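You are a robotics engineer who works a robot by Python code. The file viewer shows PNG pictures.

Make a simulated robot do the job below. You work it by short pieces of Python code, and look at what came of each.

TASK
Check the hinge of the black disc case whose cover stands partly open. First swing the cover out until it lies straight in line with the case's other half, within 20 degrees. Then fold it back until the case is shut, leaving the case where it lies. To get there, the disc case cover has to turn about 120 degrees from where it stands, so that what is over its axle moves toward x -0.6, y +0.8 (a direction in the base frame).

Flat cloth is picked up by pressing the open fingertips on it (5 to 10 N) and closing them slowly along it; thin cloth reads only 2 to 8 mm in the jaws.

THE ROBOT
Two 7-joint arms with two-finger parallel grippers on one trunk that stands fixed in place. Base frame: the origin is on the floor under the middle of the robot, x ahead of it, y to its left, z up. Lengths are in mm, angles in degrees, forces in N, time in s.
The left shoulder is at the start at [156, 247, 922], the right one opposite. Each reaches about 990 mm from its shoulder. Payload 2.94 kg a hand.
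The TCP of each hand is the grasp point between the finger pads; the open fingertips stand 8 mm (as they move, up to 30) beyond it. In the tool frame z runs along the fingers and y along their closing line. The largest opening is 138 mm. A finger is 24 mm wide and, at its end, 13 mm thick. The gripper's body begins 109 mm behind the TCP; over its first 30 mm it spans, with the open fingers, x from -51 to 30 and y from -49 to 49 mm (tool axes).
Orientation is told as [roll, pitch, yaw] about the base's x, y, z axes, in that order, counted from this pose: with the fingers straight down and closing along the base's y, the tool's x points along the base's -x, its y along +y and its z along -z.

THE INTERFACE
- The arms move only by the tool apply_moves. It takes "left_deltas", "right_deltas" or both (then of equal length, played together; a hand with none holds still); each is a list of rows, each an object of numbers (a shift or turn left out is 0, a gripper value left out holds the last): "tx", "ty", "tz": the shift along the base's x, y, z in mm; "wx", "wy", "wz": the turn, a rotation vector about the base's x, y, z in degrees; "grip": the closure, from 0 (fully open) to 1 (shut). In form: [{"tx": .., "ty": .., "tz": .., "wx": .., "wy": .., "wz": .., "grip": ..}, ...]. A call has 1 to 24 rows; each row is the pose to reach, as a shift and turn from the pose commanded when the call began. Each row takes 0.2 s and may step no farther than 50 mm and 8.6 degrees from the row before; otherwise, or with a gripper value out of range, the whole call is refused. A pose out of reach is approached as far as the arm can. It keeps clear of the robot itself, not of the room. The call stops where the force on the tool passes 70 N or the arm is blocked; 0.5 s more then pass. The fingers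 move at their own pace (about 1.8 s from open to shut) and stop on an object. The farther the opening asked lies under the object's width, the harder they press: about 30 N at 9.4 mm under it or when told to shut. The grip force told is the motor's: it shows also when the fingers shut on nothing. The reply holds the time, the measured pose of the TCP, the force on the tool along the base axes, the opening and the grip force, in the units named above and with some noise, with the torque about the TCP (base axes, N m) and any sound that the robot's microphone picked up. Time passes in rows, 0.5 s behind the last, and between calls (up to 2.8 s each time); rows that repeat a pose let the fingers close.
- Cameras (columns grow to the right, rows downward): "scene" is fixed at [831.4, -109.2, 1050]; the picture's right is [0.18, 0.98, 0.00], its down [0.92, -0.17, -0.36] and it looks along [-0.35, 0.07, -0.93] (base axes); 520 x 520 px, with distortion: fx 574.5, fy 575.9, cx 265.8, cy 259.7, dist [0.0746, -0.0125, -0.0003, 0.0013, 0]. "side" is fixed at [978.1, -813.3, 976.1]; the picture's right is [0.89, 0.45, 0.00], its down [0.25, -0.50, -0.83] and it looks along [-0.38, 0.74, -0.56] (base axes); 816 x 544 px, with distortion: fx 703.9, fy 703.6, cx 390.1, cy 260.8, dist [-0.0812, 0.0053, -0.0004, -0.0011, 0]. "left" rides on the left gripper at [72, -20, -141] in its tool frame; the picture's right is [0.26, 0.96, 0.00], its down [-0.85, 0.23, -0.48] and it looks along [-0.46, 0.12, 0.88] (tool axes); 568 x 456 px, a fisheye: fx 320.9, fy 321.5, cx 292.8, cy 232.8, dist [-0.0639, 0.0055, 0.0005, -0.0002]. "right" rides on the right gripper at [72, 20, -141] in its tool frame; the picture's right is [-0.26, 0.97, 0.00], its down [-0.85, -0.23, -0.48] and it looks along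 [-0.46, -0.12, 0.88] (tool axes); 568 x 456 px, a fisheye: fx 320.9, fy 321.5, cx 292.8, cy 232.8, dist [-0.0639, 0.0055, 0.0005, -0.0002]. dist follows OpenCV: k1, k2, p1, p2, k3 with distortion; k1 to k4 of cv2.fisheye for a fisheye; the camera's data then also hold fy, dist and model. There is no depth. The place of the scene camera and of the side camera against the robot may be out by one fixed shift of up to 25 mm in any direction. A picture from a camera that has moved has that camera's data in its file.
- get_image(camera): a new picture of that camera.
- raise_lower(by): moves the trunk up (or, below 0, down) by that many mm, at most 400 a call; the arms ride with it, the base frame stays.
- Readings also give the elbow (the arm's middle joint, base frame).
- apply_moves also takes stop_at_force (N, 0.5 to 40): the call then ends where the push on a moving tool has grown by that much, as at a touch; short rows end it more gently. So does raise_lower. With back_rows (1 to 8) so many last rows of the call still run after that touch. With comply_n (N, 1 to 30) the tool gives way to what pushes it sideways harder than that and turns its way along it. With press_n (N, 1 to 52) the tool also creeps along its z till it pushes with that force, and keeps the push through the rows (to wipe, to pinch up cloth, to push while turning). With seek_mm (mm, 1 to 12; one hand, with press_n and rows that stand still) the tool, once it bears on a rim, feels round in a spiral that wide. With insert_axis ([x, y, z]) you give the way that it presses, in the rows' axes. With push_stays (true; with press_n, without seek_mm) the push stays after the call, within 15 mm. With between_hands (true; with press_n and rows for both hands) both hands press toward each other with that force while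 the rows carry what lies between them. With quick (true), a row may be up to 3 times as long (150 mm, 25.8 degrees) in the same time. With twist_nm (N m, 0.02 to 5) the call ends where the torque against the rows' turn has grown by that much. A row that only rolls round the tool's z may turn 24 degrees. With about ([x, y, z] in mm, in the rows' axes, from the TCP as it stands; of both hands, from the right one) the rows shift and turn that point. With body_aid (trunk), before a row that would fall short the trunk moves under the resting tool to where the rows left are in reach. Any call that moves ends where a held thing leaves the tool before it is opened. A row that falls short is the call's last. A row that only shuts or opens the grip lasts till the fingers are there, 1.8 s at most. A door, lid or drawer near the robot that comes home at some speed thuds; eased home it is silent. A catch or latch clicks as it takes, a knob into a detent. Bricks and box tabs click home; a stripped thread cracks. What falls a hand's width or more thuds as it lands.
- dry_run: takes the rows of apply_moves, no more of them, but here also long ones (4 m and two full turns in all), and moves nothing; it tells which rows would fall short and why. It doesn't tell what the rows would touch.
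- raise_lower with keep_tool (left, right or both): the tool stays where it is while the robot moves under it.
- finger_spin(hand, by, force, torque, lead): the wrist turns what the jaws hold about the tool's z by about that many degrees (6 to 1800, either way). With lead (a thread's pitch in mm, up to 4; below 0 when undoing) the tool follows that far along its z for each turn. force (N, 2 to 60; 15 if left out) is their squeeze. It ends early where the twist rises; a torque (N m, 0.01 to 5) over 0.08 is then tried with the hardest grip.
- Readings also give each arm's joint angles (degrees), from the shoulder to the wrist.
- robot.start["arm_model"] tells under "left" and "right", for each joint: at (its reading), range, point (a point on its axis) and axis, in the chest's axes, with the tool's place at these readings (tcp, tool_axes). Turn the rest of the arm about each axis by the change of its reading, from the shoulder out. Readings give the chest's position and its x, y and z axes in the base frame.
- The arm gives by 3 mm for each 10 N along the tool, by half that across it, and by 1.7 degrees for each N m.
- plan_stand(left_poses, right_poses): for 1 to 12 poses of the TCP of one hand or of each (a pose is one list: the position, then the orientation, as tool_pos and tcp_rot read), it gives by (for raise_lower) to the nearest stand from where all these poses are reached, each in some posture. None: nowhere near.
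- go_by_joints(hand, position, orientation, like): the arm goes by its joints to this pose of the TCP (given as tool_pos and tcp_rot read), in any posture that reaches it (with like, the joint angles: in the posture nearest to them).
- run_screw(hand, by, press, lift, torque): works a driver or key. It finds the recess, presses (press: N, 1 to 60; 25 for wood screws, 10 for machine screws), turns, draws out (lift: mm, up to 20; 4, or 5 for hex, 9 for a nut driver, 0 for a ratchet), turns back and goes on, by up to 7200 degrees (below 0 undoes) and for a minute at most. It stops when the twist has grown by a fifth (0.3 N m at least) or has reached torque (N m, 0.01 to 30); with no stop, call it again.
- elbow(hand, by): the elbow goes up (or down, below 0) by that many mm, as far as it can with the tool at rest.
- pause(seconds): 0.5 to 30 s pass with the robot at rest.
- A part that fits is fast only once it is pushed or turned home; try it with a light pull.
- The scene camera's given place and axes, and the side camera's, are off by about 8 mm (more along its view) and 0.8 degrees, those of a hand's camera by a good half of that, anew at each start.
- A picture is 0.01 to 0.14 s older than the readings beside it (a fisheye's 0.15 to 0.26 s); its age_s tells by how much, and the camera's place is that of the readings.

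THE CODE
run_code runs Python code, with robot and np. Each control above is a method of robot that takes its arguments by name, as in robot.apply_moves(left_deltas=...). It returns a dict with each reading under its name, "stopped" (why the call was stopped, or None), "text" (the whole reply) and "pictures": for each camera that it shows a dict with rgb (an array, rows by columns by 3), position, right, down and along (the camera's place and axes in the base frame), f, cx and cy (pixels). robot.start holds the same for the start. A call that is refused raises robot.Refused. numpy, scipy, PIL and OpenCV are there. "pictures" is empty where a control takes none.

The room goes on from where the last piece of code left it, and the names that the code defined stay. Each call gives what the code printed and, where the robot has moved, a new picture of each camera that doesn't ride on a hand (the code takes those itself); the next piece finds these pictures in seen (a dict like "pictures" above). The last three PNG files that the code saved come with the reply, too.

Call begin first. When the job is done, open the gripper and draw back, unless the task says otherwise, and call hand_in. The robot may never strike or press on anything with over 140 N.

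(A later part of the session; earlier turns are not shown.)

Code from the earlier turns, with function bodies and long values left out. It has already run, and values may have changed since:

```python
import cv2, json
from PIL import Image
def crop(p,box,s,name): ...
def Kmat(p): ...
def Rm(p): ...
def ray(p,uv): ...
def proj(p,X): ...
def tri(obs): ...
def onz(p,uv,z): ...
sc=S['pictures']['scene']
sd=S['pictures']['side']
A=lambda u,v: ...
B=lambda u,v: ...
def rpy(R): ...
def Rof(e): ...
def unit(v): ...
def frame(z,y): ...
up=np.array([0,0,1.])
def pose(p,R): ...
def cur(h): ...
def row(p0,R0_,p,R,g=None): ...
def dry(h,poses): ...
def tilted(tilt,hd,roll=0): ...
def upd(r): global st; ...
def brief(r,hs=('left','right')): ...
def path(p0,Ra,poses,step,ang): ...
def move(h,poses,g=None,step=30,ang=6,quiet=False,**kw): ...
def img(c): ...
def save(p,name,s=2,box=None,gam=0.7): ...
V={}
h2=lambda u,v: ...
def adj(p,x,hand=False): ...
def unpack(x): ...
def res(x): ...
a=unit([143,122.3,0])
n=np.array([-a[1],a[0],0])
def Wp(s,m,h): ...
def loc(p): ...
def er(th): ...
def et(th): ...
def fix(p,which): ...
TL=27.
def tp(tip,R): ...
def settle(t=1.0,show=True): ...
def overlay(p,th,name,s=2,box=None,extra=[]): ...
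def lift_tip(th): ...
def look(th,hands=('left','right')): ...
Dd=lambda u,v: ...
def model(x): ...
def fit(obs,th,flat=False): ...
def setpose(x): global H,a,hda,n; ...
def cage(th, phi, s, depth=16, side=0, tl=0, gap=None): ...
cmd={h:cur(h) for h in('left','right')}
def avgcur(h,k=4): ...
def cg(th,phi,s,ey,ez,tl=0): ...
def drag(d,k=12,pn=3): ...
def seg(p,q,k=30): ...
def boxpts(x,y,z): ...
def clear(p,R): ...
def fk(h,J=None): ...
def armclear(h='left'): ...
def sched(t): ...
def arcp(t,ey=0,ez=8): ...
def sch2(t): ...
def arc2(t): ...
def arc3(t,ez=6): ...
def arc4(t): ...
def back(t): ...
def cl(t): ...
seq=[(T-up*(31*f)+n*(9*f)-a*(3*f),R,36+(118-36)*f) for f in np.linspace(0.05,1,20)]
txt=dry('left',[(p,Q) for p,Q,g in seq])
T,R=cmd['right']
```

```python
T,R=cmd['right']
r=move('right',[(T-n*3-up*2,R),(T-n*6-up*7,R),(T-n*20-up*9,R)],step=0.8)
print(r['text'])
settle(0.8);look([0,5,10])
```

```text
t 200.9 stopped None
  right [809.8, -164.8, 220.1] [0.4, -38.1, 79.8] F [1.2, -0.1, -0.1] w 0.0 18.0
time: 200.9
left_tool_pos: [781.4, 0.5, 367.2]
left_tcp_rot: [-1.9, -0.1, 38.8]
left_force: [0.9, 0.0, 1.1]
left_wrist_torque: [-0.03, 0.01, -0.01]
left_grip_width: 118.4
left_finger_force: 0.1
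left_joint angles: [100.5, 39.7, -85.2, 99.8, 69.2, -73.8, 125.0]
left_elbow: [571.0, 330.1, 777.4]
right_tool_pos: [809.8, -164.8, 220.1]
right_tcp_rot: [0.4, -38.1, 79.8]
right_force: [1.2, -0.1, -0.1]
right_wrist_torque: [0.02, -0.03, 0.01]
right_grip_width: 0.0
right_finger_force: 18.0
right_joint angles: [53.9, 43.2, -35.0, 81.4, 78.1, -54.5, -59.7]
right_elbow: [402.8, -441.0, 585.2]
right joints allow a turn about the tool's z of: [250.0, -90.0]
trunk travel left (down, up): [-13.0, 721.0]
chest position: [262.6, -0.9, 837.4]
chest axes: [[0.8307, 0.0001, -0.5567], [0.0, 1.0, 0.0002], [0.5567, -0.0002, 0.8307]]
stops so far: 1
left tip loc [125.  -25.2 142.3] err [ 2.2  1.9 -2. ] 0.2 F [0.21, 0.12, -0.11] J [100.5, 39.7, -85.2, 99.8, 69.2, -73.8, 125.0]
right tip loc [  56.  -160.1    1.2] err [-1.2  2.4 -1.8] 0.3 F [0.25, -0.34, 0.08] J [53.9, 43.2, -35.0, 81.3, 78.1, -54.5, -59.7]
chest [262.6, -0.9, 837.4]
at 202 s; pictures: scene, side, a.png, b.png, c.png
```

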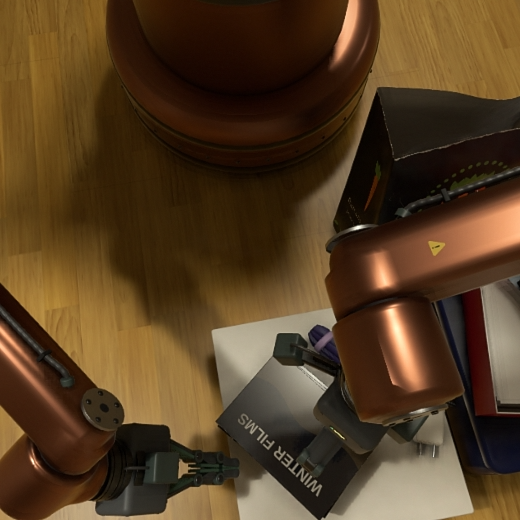

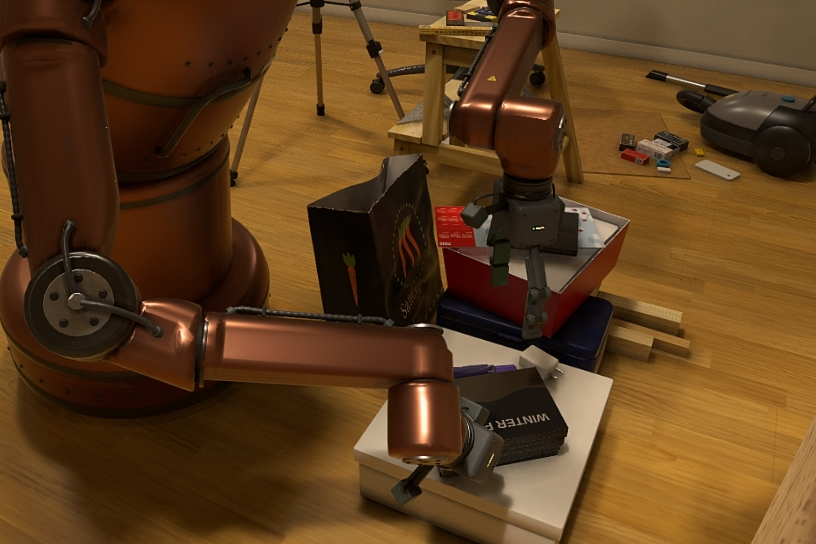

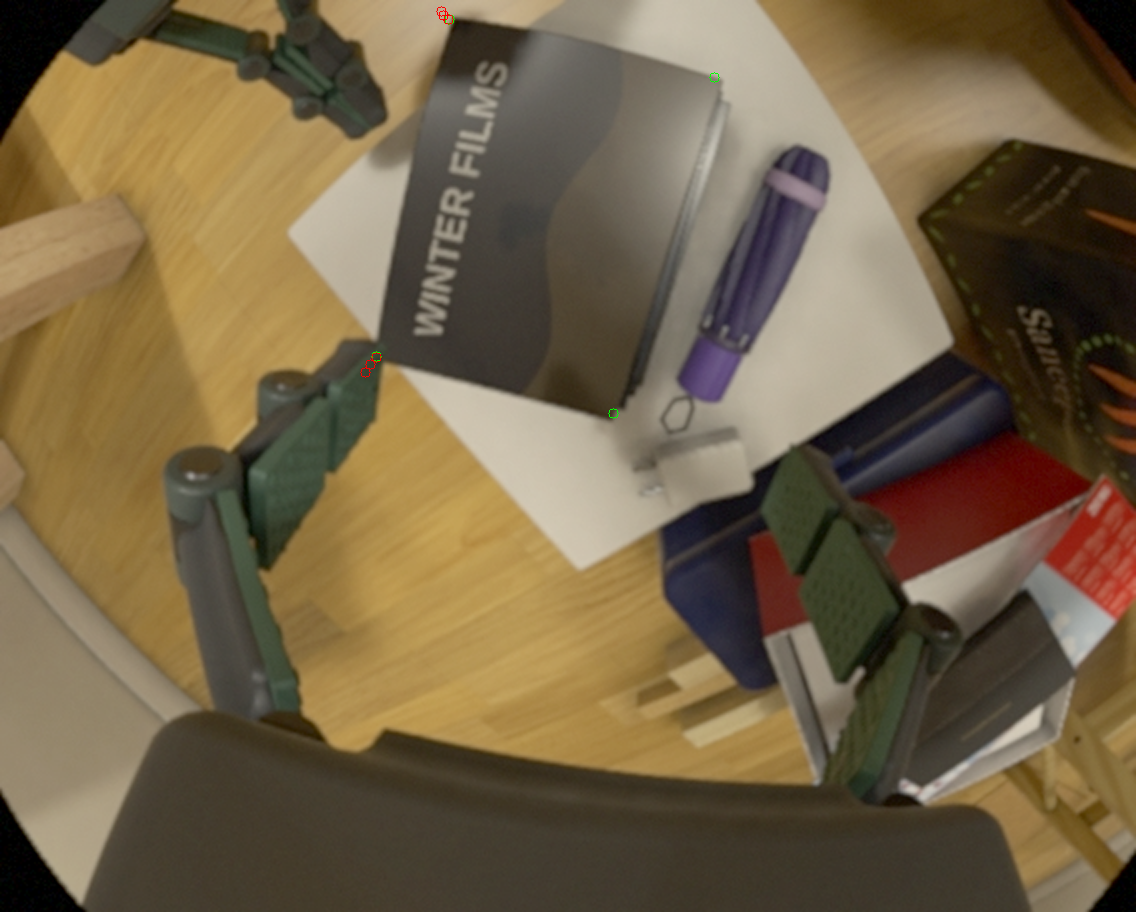

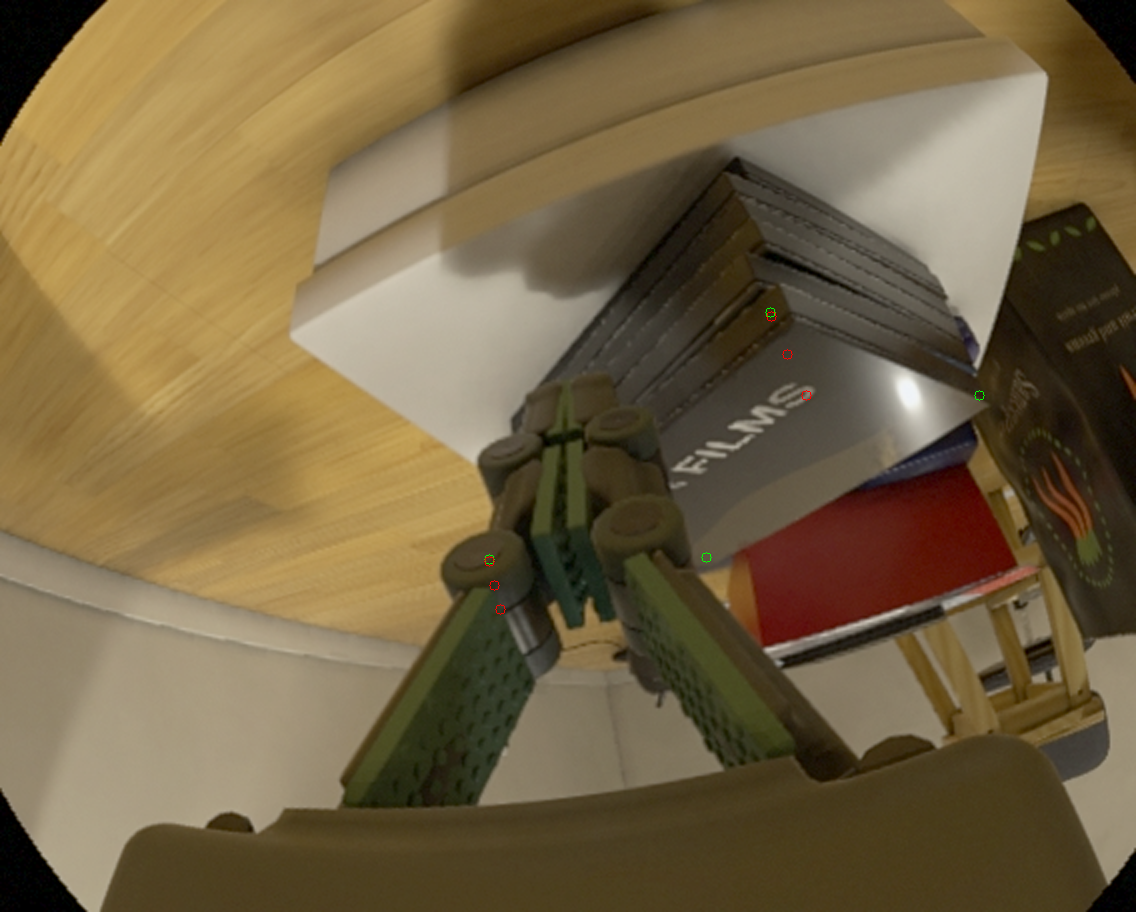

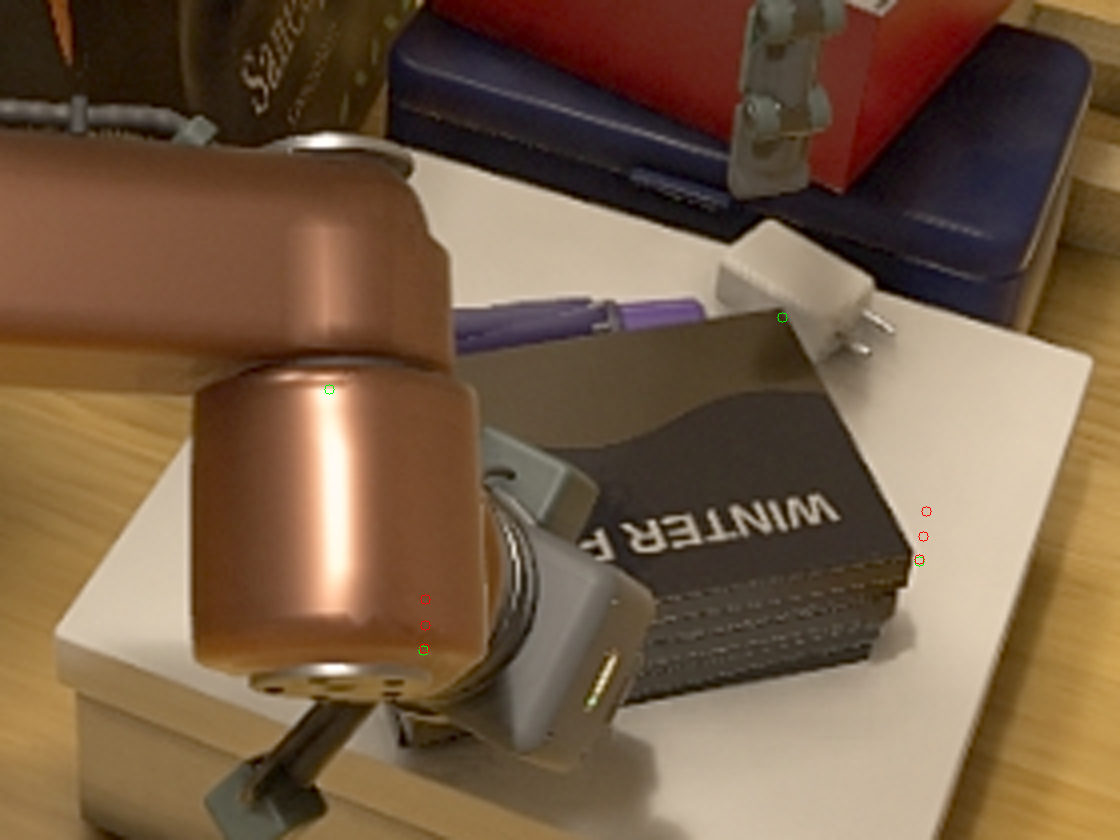

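```python
save(V['right'],'a.png',6,(300,70,510,250),gam=.55)
T,R=cmd['right']
r=move('right',[(T+up*30-n*3,R),tp(Wp(65,-102,32),R),tp(Wp(65,-102,20),R)],step=4)
T,R=cmd['right']
r=move('right',[(T-up*14,R)],step=0.7,stop_at_force=2.0,quiet=True);brief(r,('right',))
settle(0.5)
r=upd(robot.apply_moves(right_deltas=[{}]*8,press_n=7,insert_axis=[0,0,-1]));brief(r,('right',))
cmd['right']=avgcur('right');T,R=cmd['right'];print('pressed tip',loc(T+R[:,2]*TL))
r=move('right',[(T+up*8,R)],step=1.5)
r=move('right',[(T+up*50-n*20,R)],step=5)
```

```text
t 209.6 stopped None
  right [776.1, -111.5, 237.7] [-0.1, -38.1, 80.2] F [0.0, 0.6, 0.6] w 0.0 18.4
resync time: 212.9
left_tool_pos: [780.8, -0.3, 367.4]
left_tcp_rot: [-2.0, -0.3, 38.7]
left_force: [0.3, 0.3, 0.6]
left_wrist_torque: [-0.02, 0.02, 0.0]
left_grip_width: 118.4
left_finger_force: 0.2
left_joint angles: [99.3, 39.6, -83.8, 100.1, 68.1, -75.0, 124.7]
left_elbow: [569.7, 334.9, 766.8]
right_tool_pos: [777.2, -111.1, 231.3]
right_tcp_rot: [-0.1, -37.7, 80.2]
right_force: [-0.1, 1.7, 1.3]
right_wrist_torque: [0.02, -0.01, 0.01]
right_grip_width: 0.0
right_finger_force: 24.0
right_joint angles: [50.5, 40.7, -36.2, 90.7, 67.5, -54.2, -48.8]
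right_elbow: [386.8, -431.6, 563.9]
right joints allow a turn about the tool's z of: [270.0, -110.0]
trunk travel left (down, up): [-14.0, 720.0]
chest position: [262.2, -0.9, 837.5]
chest axes: [[0.831, 0.0001, -0.5562], [0.0, 1.0, 0.0002], [0.5562, -0.0001, 0.831]]
stops so far: 1
stopped in row 14 (right hand): the force on the tool changed by as much as was asked; the commanded pose now lies on the row's line, as far along as the tool got
t 212.9 stopped stopped in row 14 (right hand): the force on the tool changed by as much as was asked; the commanded pose now lies on the row's line, as far along as the tool got
  right [777.2, -111.1, 231.3] [-0.1, -37.7, 80.2] F [-0.1, 1.7, 1.3] w 0.0 24.0
left tip loc [124.2 -25.4 144.1] err [ 1.7  1.2 -0.2] 0.3 F [0.0, 0.25, 0.09] J [99.3, 39.6, -83.8, 100.1, 68.1, -74.9, 124.7]
right tip loc [ 64.  -98.6  12.2] err [ 0.4 -0.9  0.1] 0.4 F [0.37, -0.07, 2.22] J [50.3, 40.7, -36.1, 90.8, 67.6, -53.8, -49.0]
chest [260.9, -0.9, 838.9]
t 215.2 stopped None
  right [777.4, -113.7, 230.5] [-0.5, -38.0, 80.3] F [0.5, 0.4, 6.9] w 0.0 24.0
pressed tip [ 62.8 -99.9  11.2]
t 216.8 stopped None
  right [776.4, -112.5, 236.2] [0.1, -37.9, 80.0] F [0.8, 0.1, 0.0] w 0.0 18.9
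t 220.1 stopped None
  right [790.3, -127.0, 277.9] [0.2, -37.8, 79.8] F [1.0, -0.9, -0.5] w 0.0 18.5
at 220 s; pictures: scene, side, a.png
```

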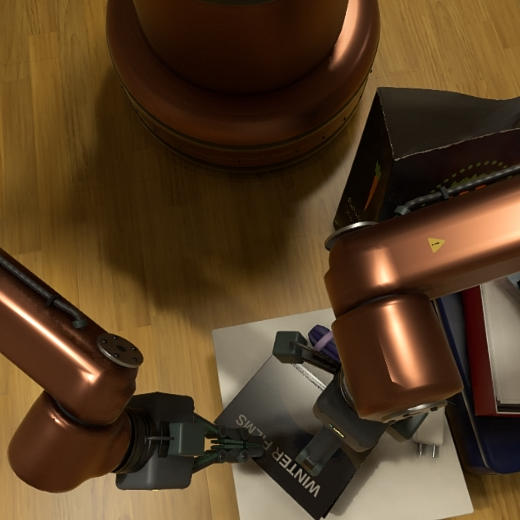

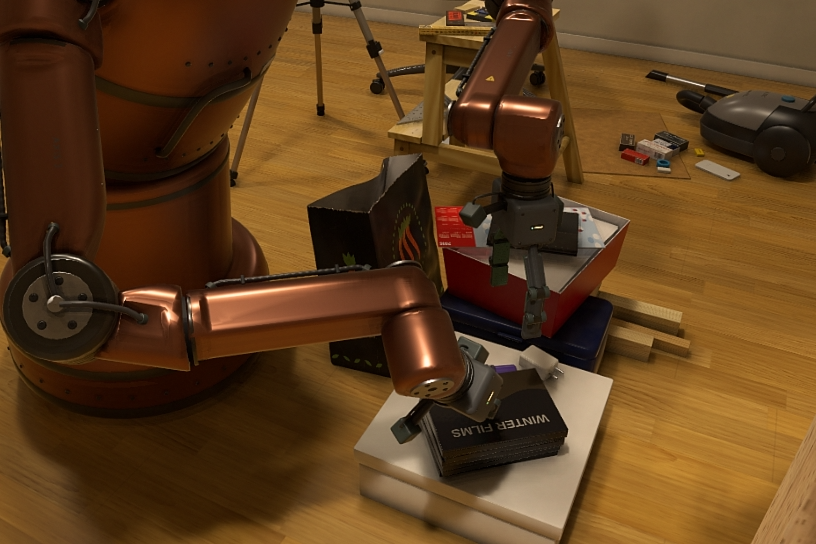

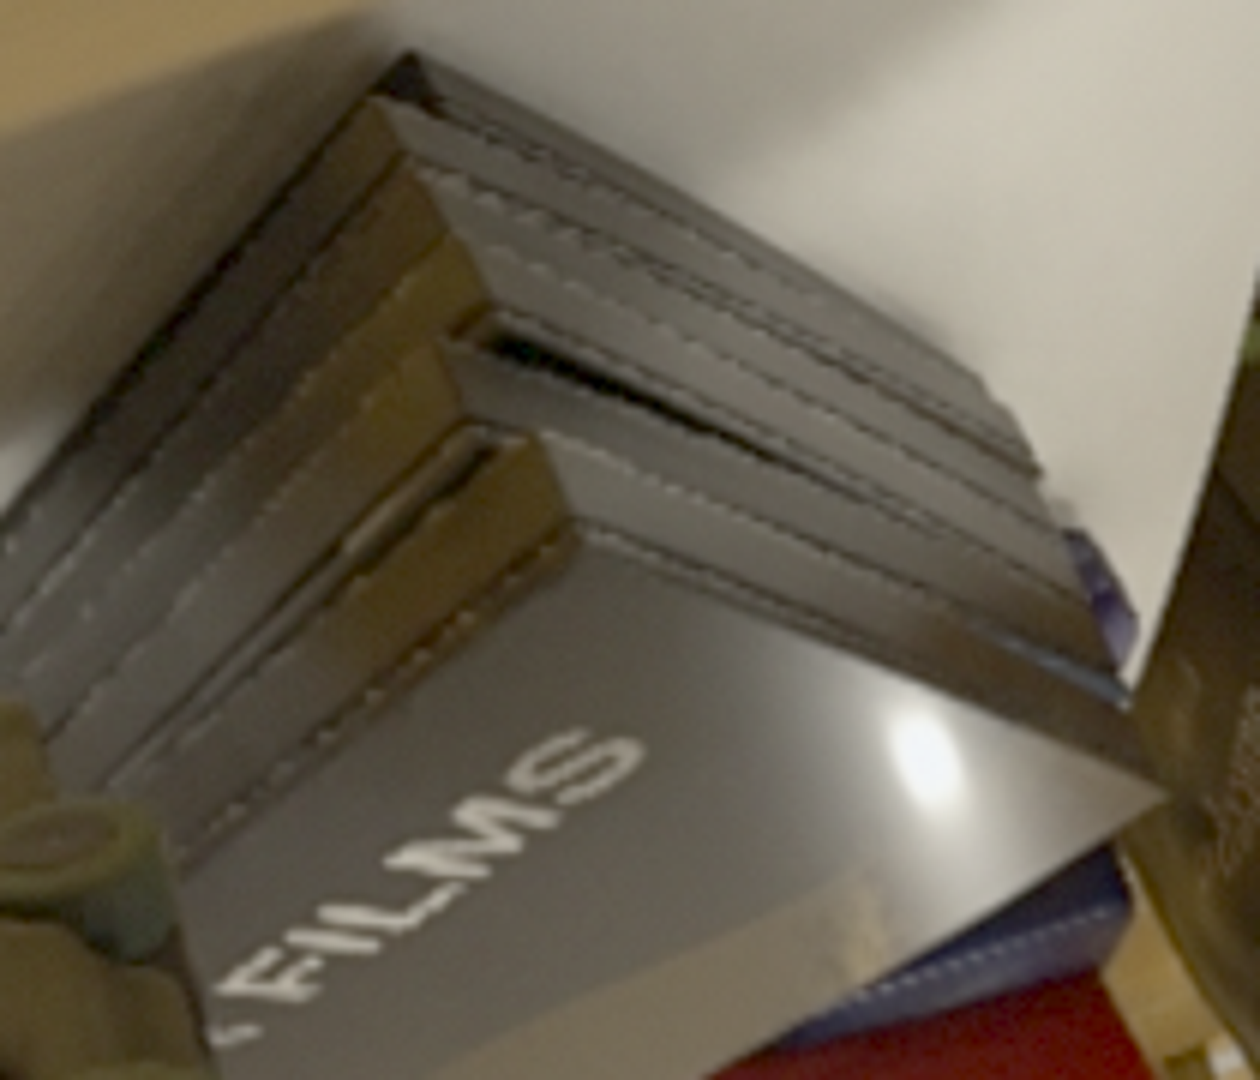

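```python
T,R=cmd['right']
r=move('right',[(T+[-10,-50,70],R),((690,-280,430),tilted(25,60))],step=10,ang=2)
r=move('right',[cmd['right']],g=0)
T,R=cmd['left']
r=move('left',[(T+[-20,60,60],R),((700,190,470),tilted(3,20))],g=0,step=10,ang=2)
settle(1.5)
ps=img('scene');pd=img('side')
def pair(p0,p1,box,s,name):
    ims=[cv2.resize((255*(p['rgb']/255.)**.7).astype(np.uint8)[box[1]:box[3],box[0]:box[2]],None,fx=s,fy=s,interpolation=cv2.INTER_CUBIC) for p in(p0,p1)]
    Image.fromarray(np.hstack(ims)).save(name)
pair(sc,ps,(190,200,520,520),2.4,'a.png');pair(sd,pd,(290,140,650,544),2.2,'b.png')
setpose([0,0,0,0,0,0,0]);overlay(fix(pd,'side'),[0],'c.png',5,(390,340,600,500))
```

```text
t 226.3 stopped None
  right [690.7, -276.8, 427.2] [0.3, -24.6, 59.9] F [0.1, -0.3, 0.1] w 0.0 19.2
t 228.8 stopped None
  right [690.6, -276.4, 427.0] [0.3, -24.7, 59.5] F [-0.8, 0.6, 0.0] w 137.7 0.0
t 234.4 stopped None
  left [702.8, 191.9, 466.9] [-0.2, -3.2, 20.1] F [0.7, 0.6, -0.5] w 137.6 0.1
left tip loc [184.  174.4 243.1] err [ 1.3  1.8 -1.9] 0.4 F [0.13, 0.03, -0.12] J [98.4, 74.2, -81.6, 133.8, 70.6, -76.5, 106.0]
right tip loc [-109.9 -179.   205.2] err [ 0.2  2.9 -2.3] 0.7 F [-0.1, -0.11, -0.07] J [29.8, 73.0, -15.8, 132.4, 65.0, -64.5, -7.2]
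chest [258.6, -0.6, 838.9]
[667. -62. 198.] [0.8 0.6 0. ] 40.53854277876777
at 236 s; pictures: scene, side, a.png, b.png, c.png
```

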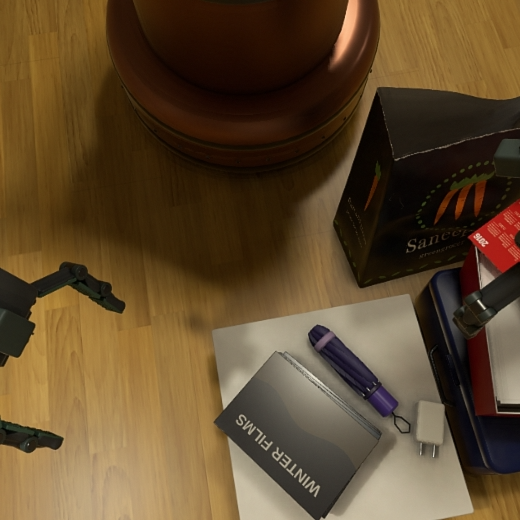

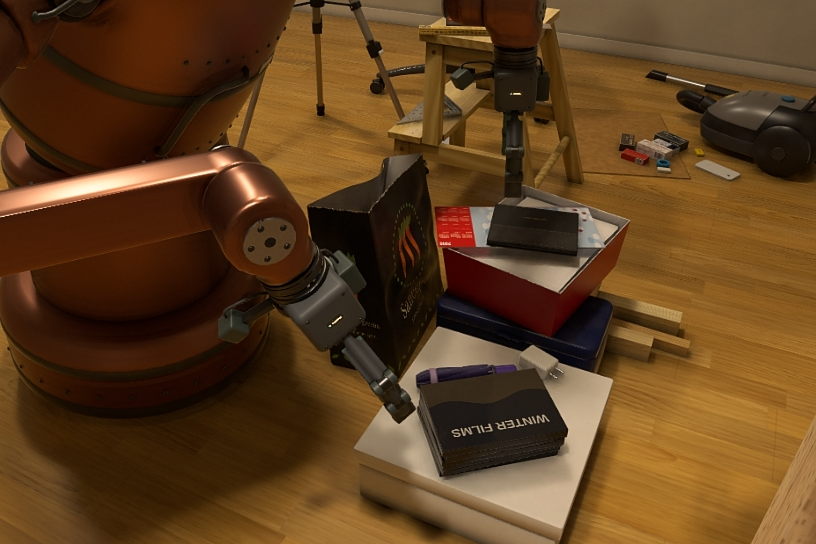

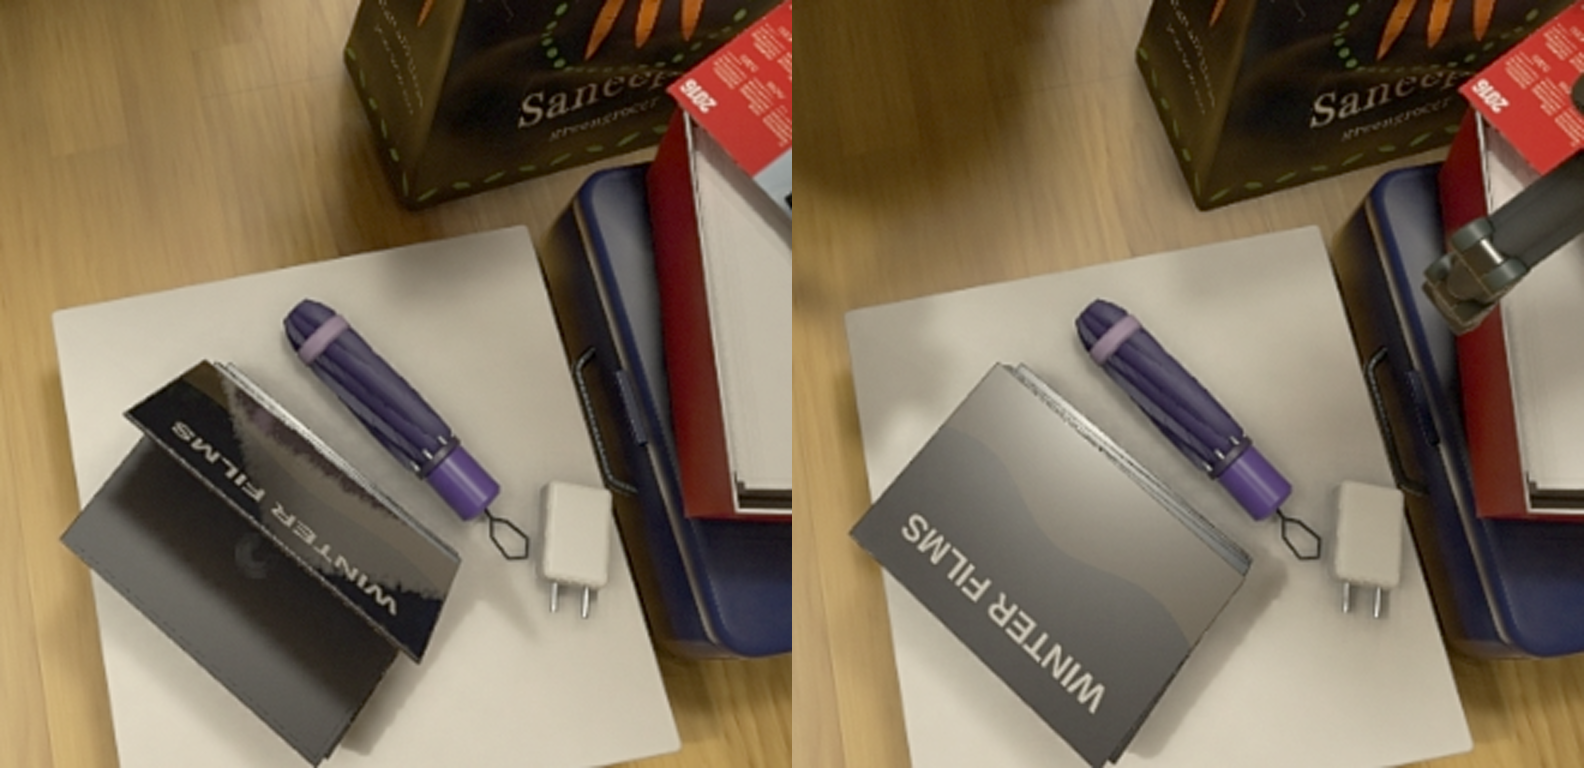

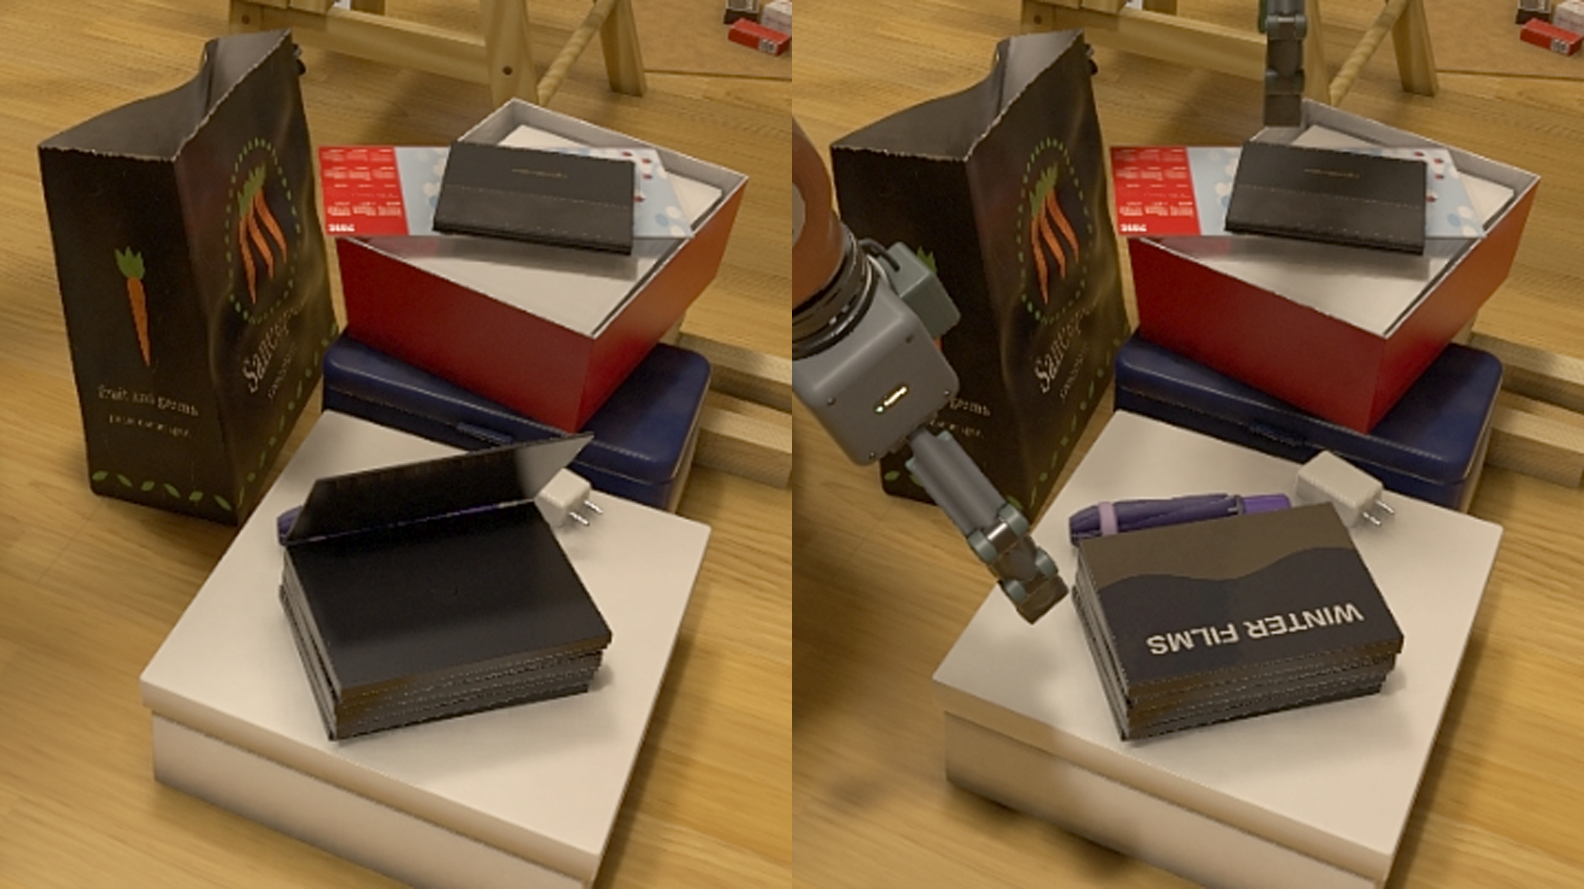

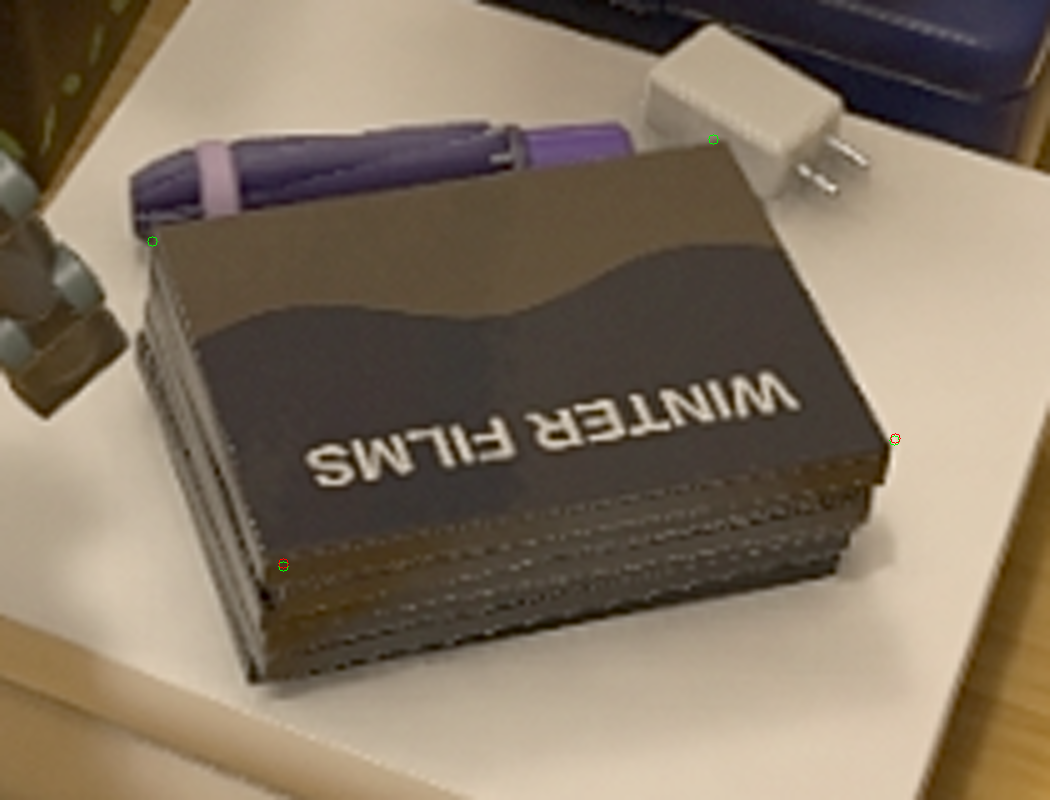

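Request:
hand_in()

```text
Handed in.
```

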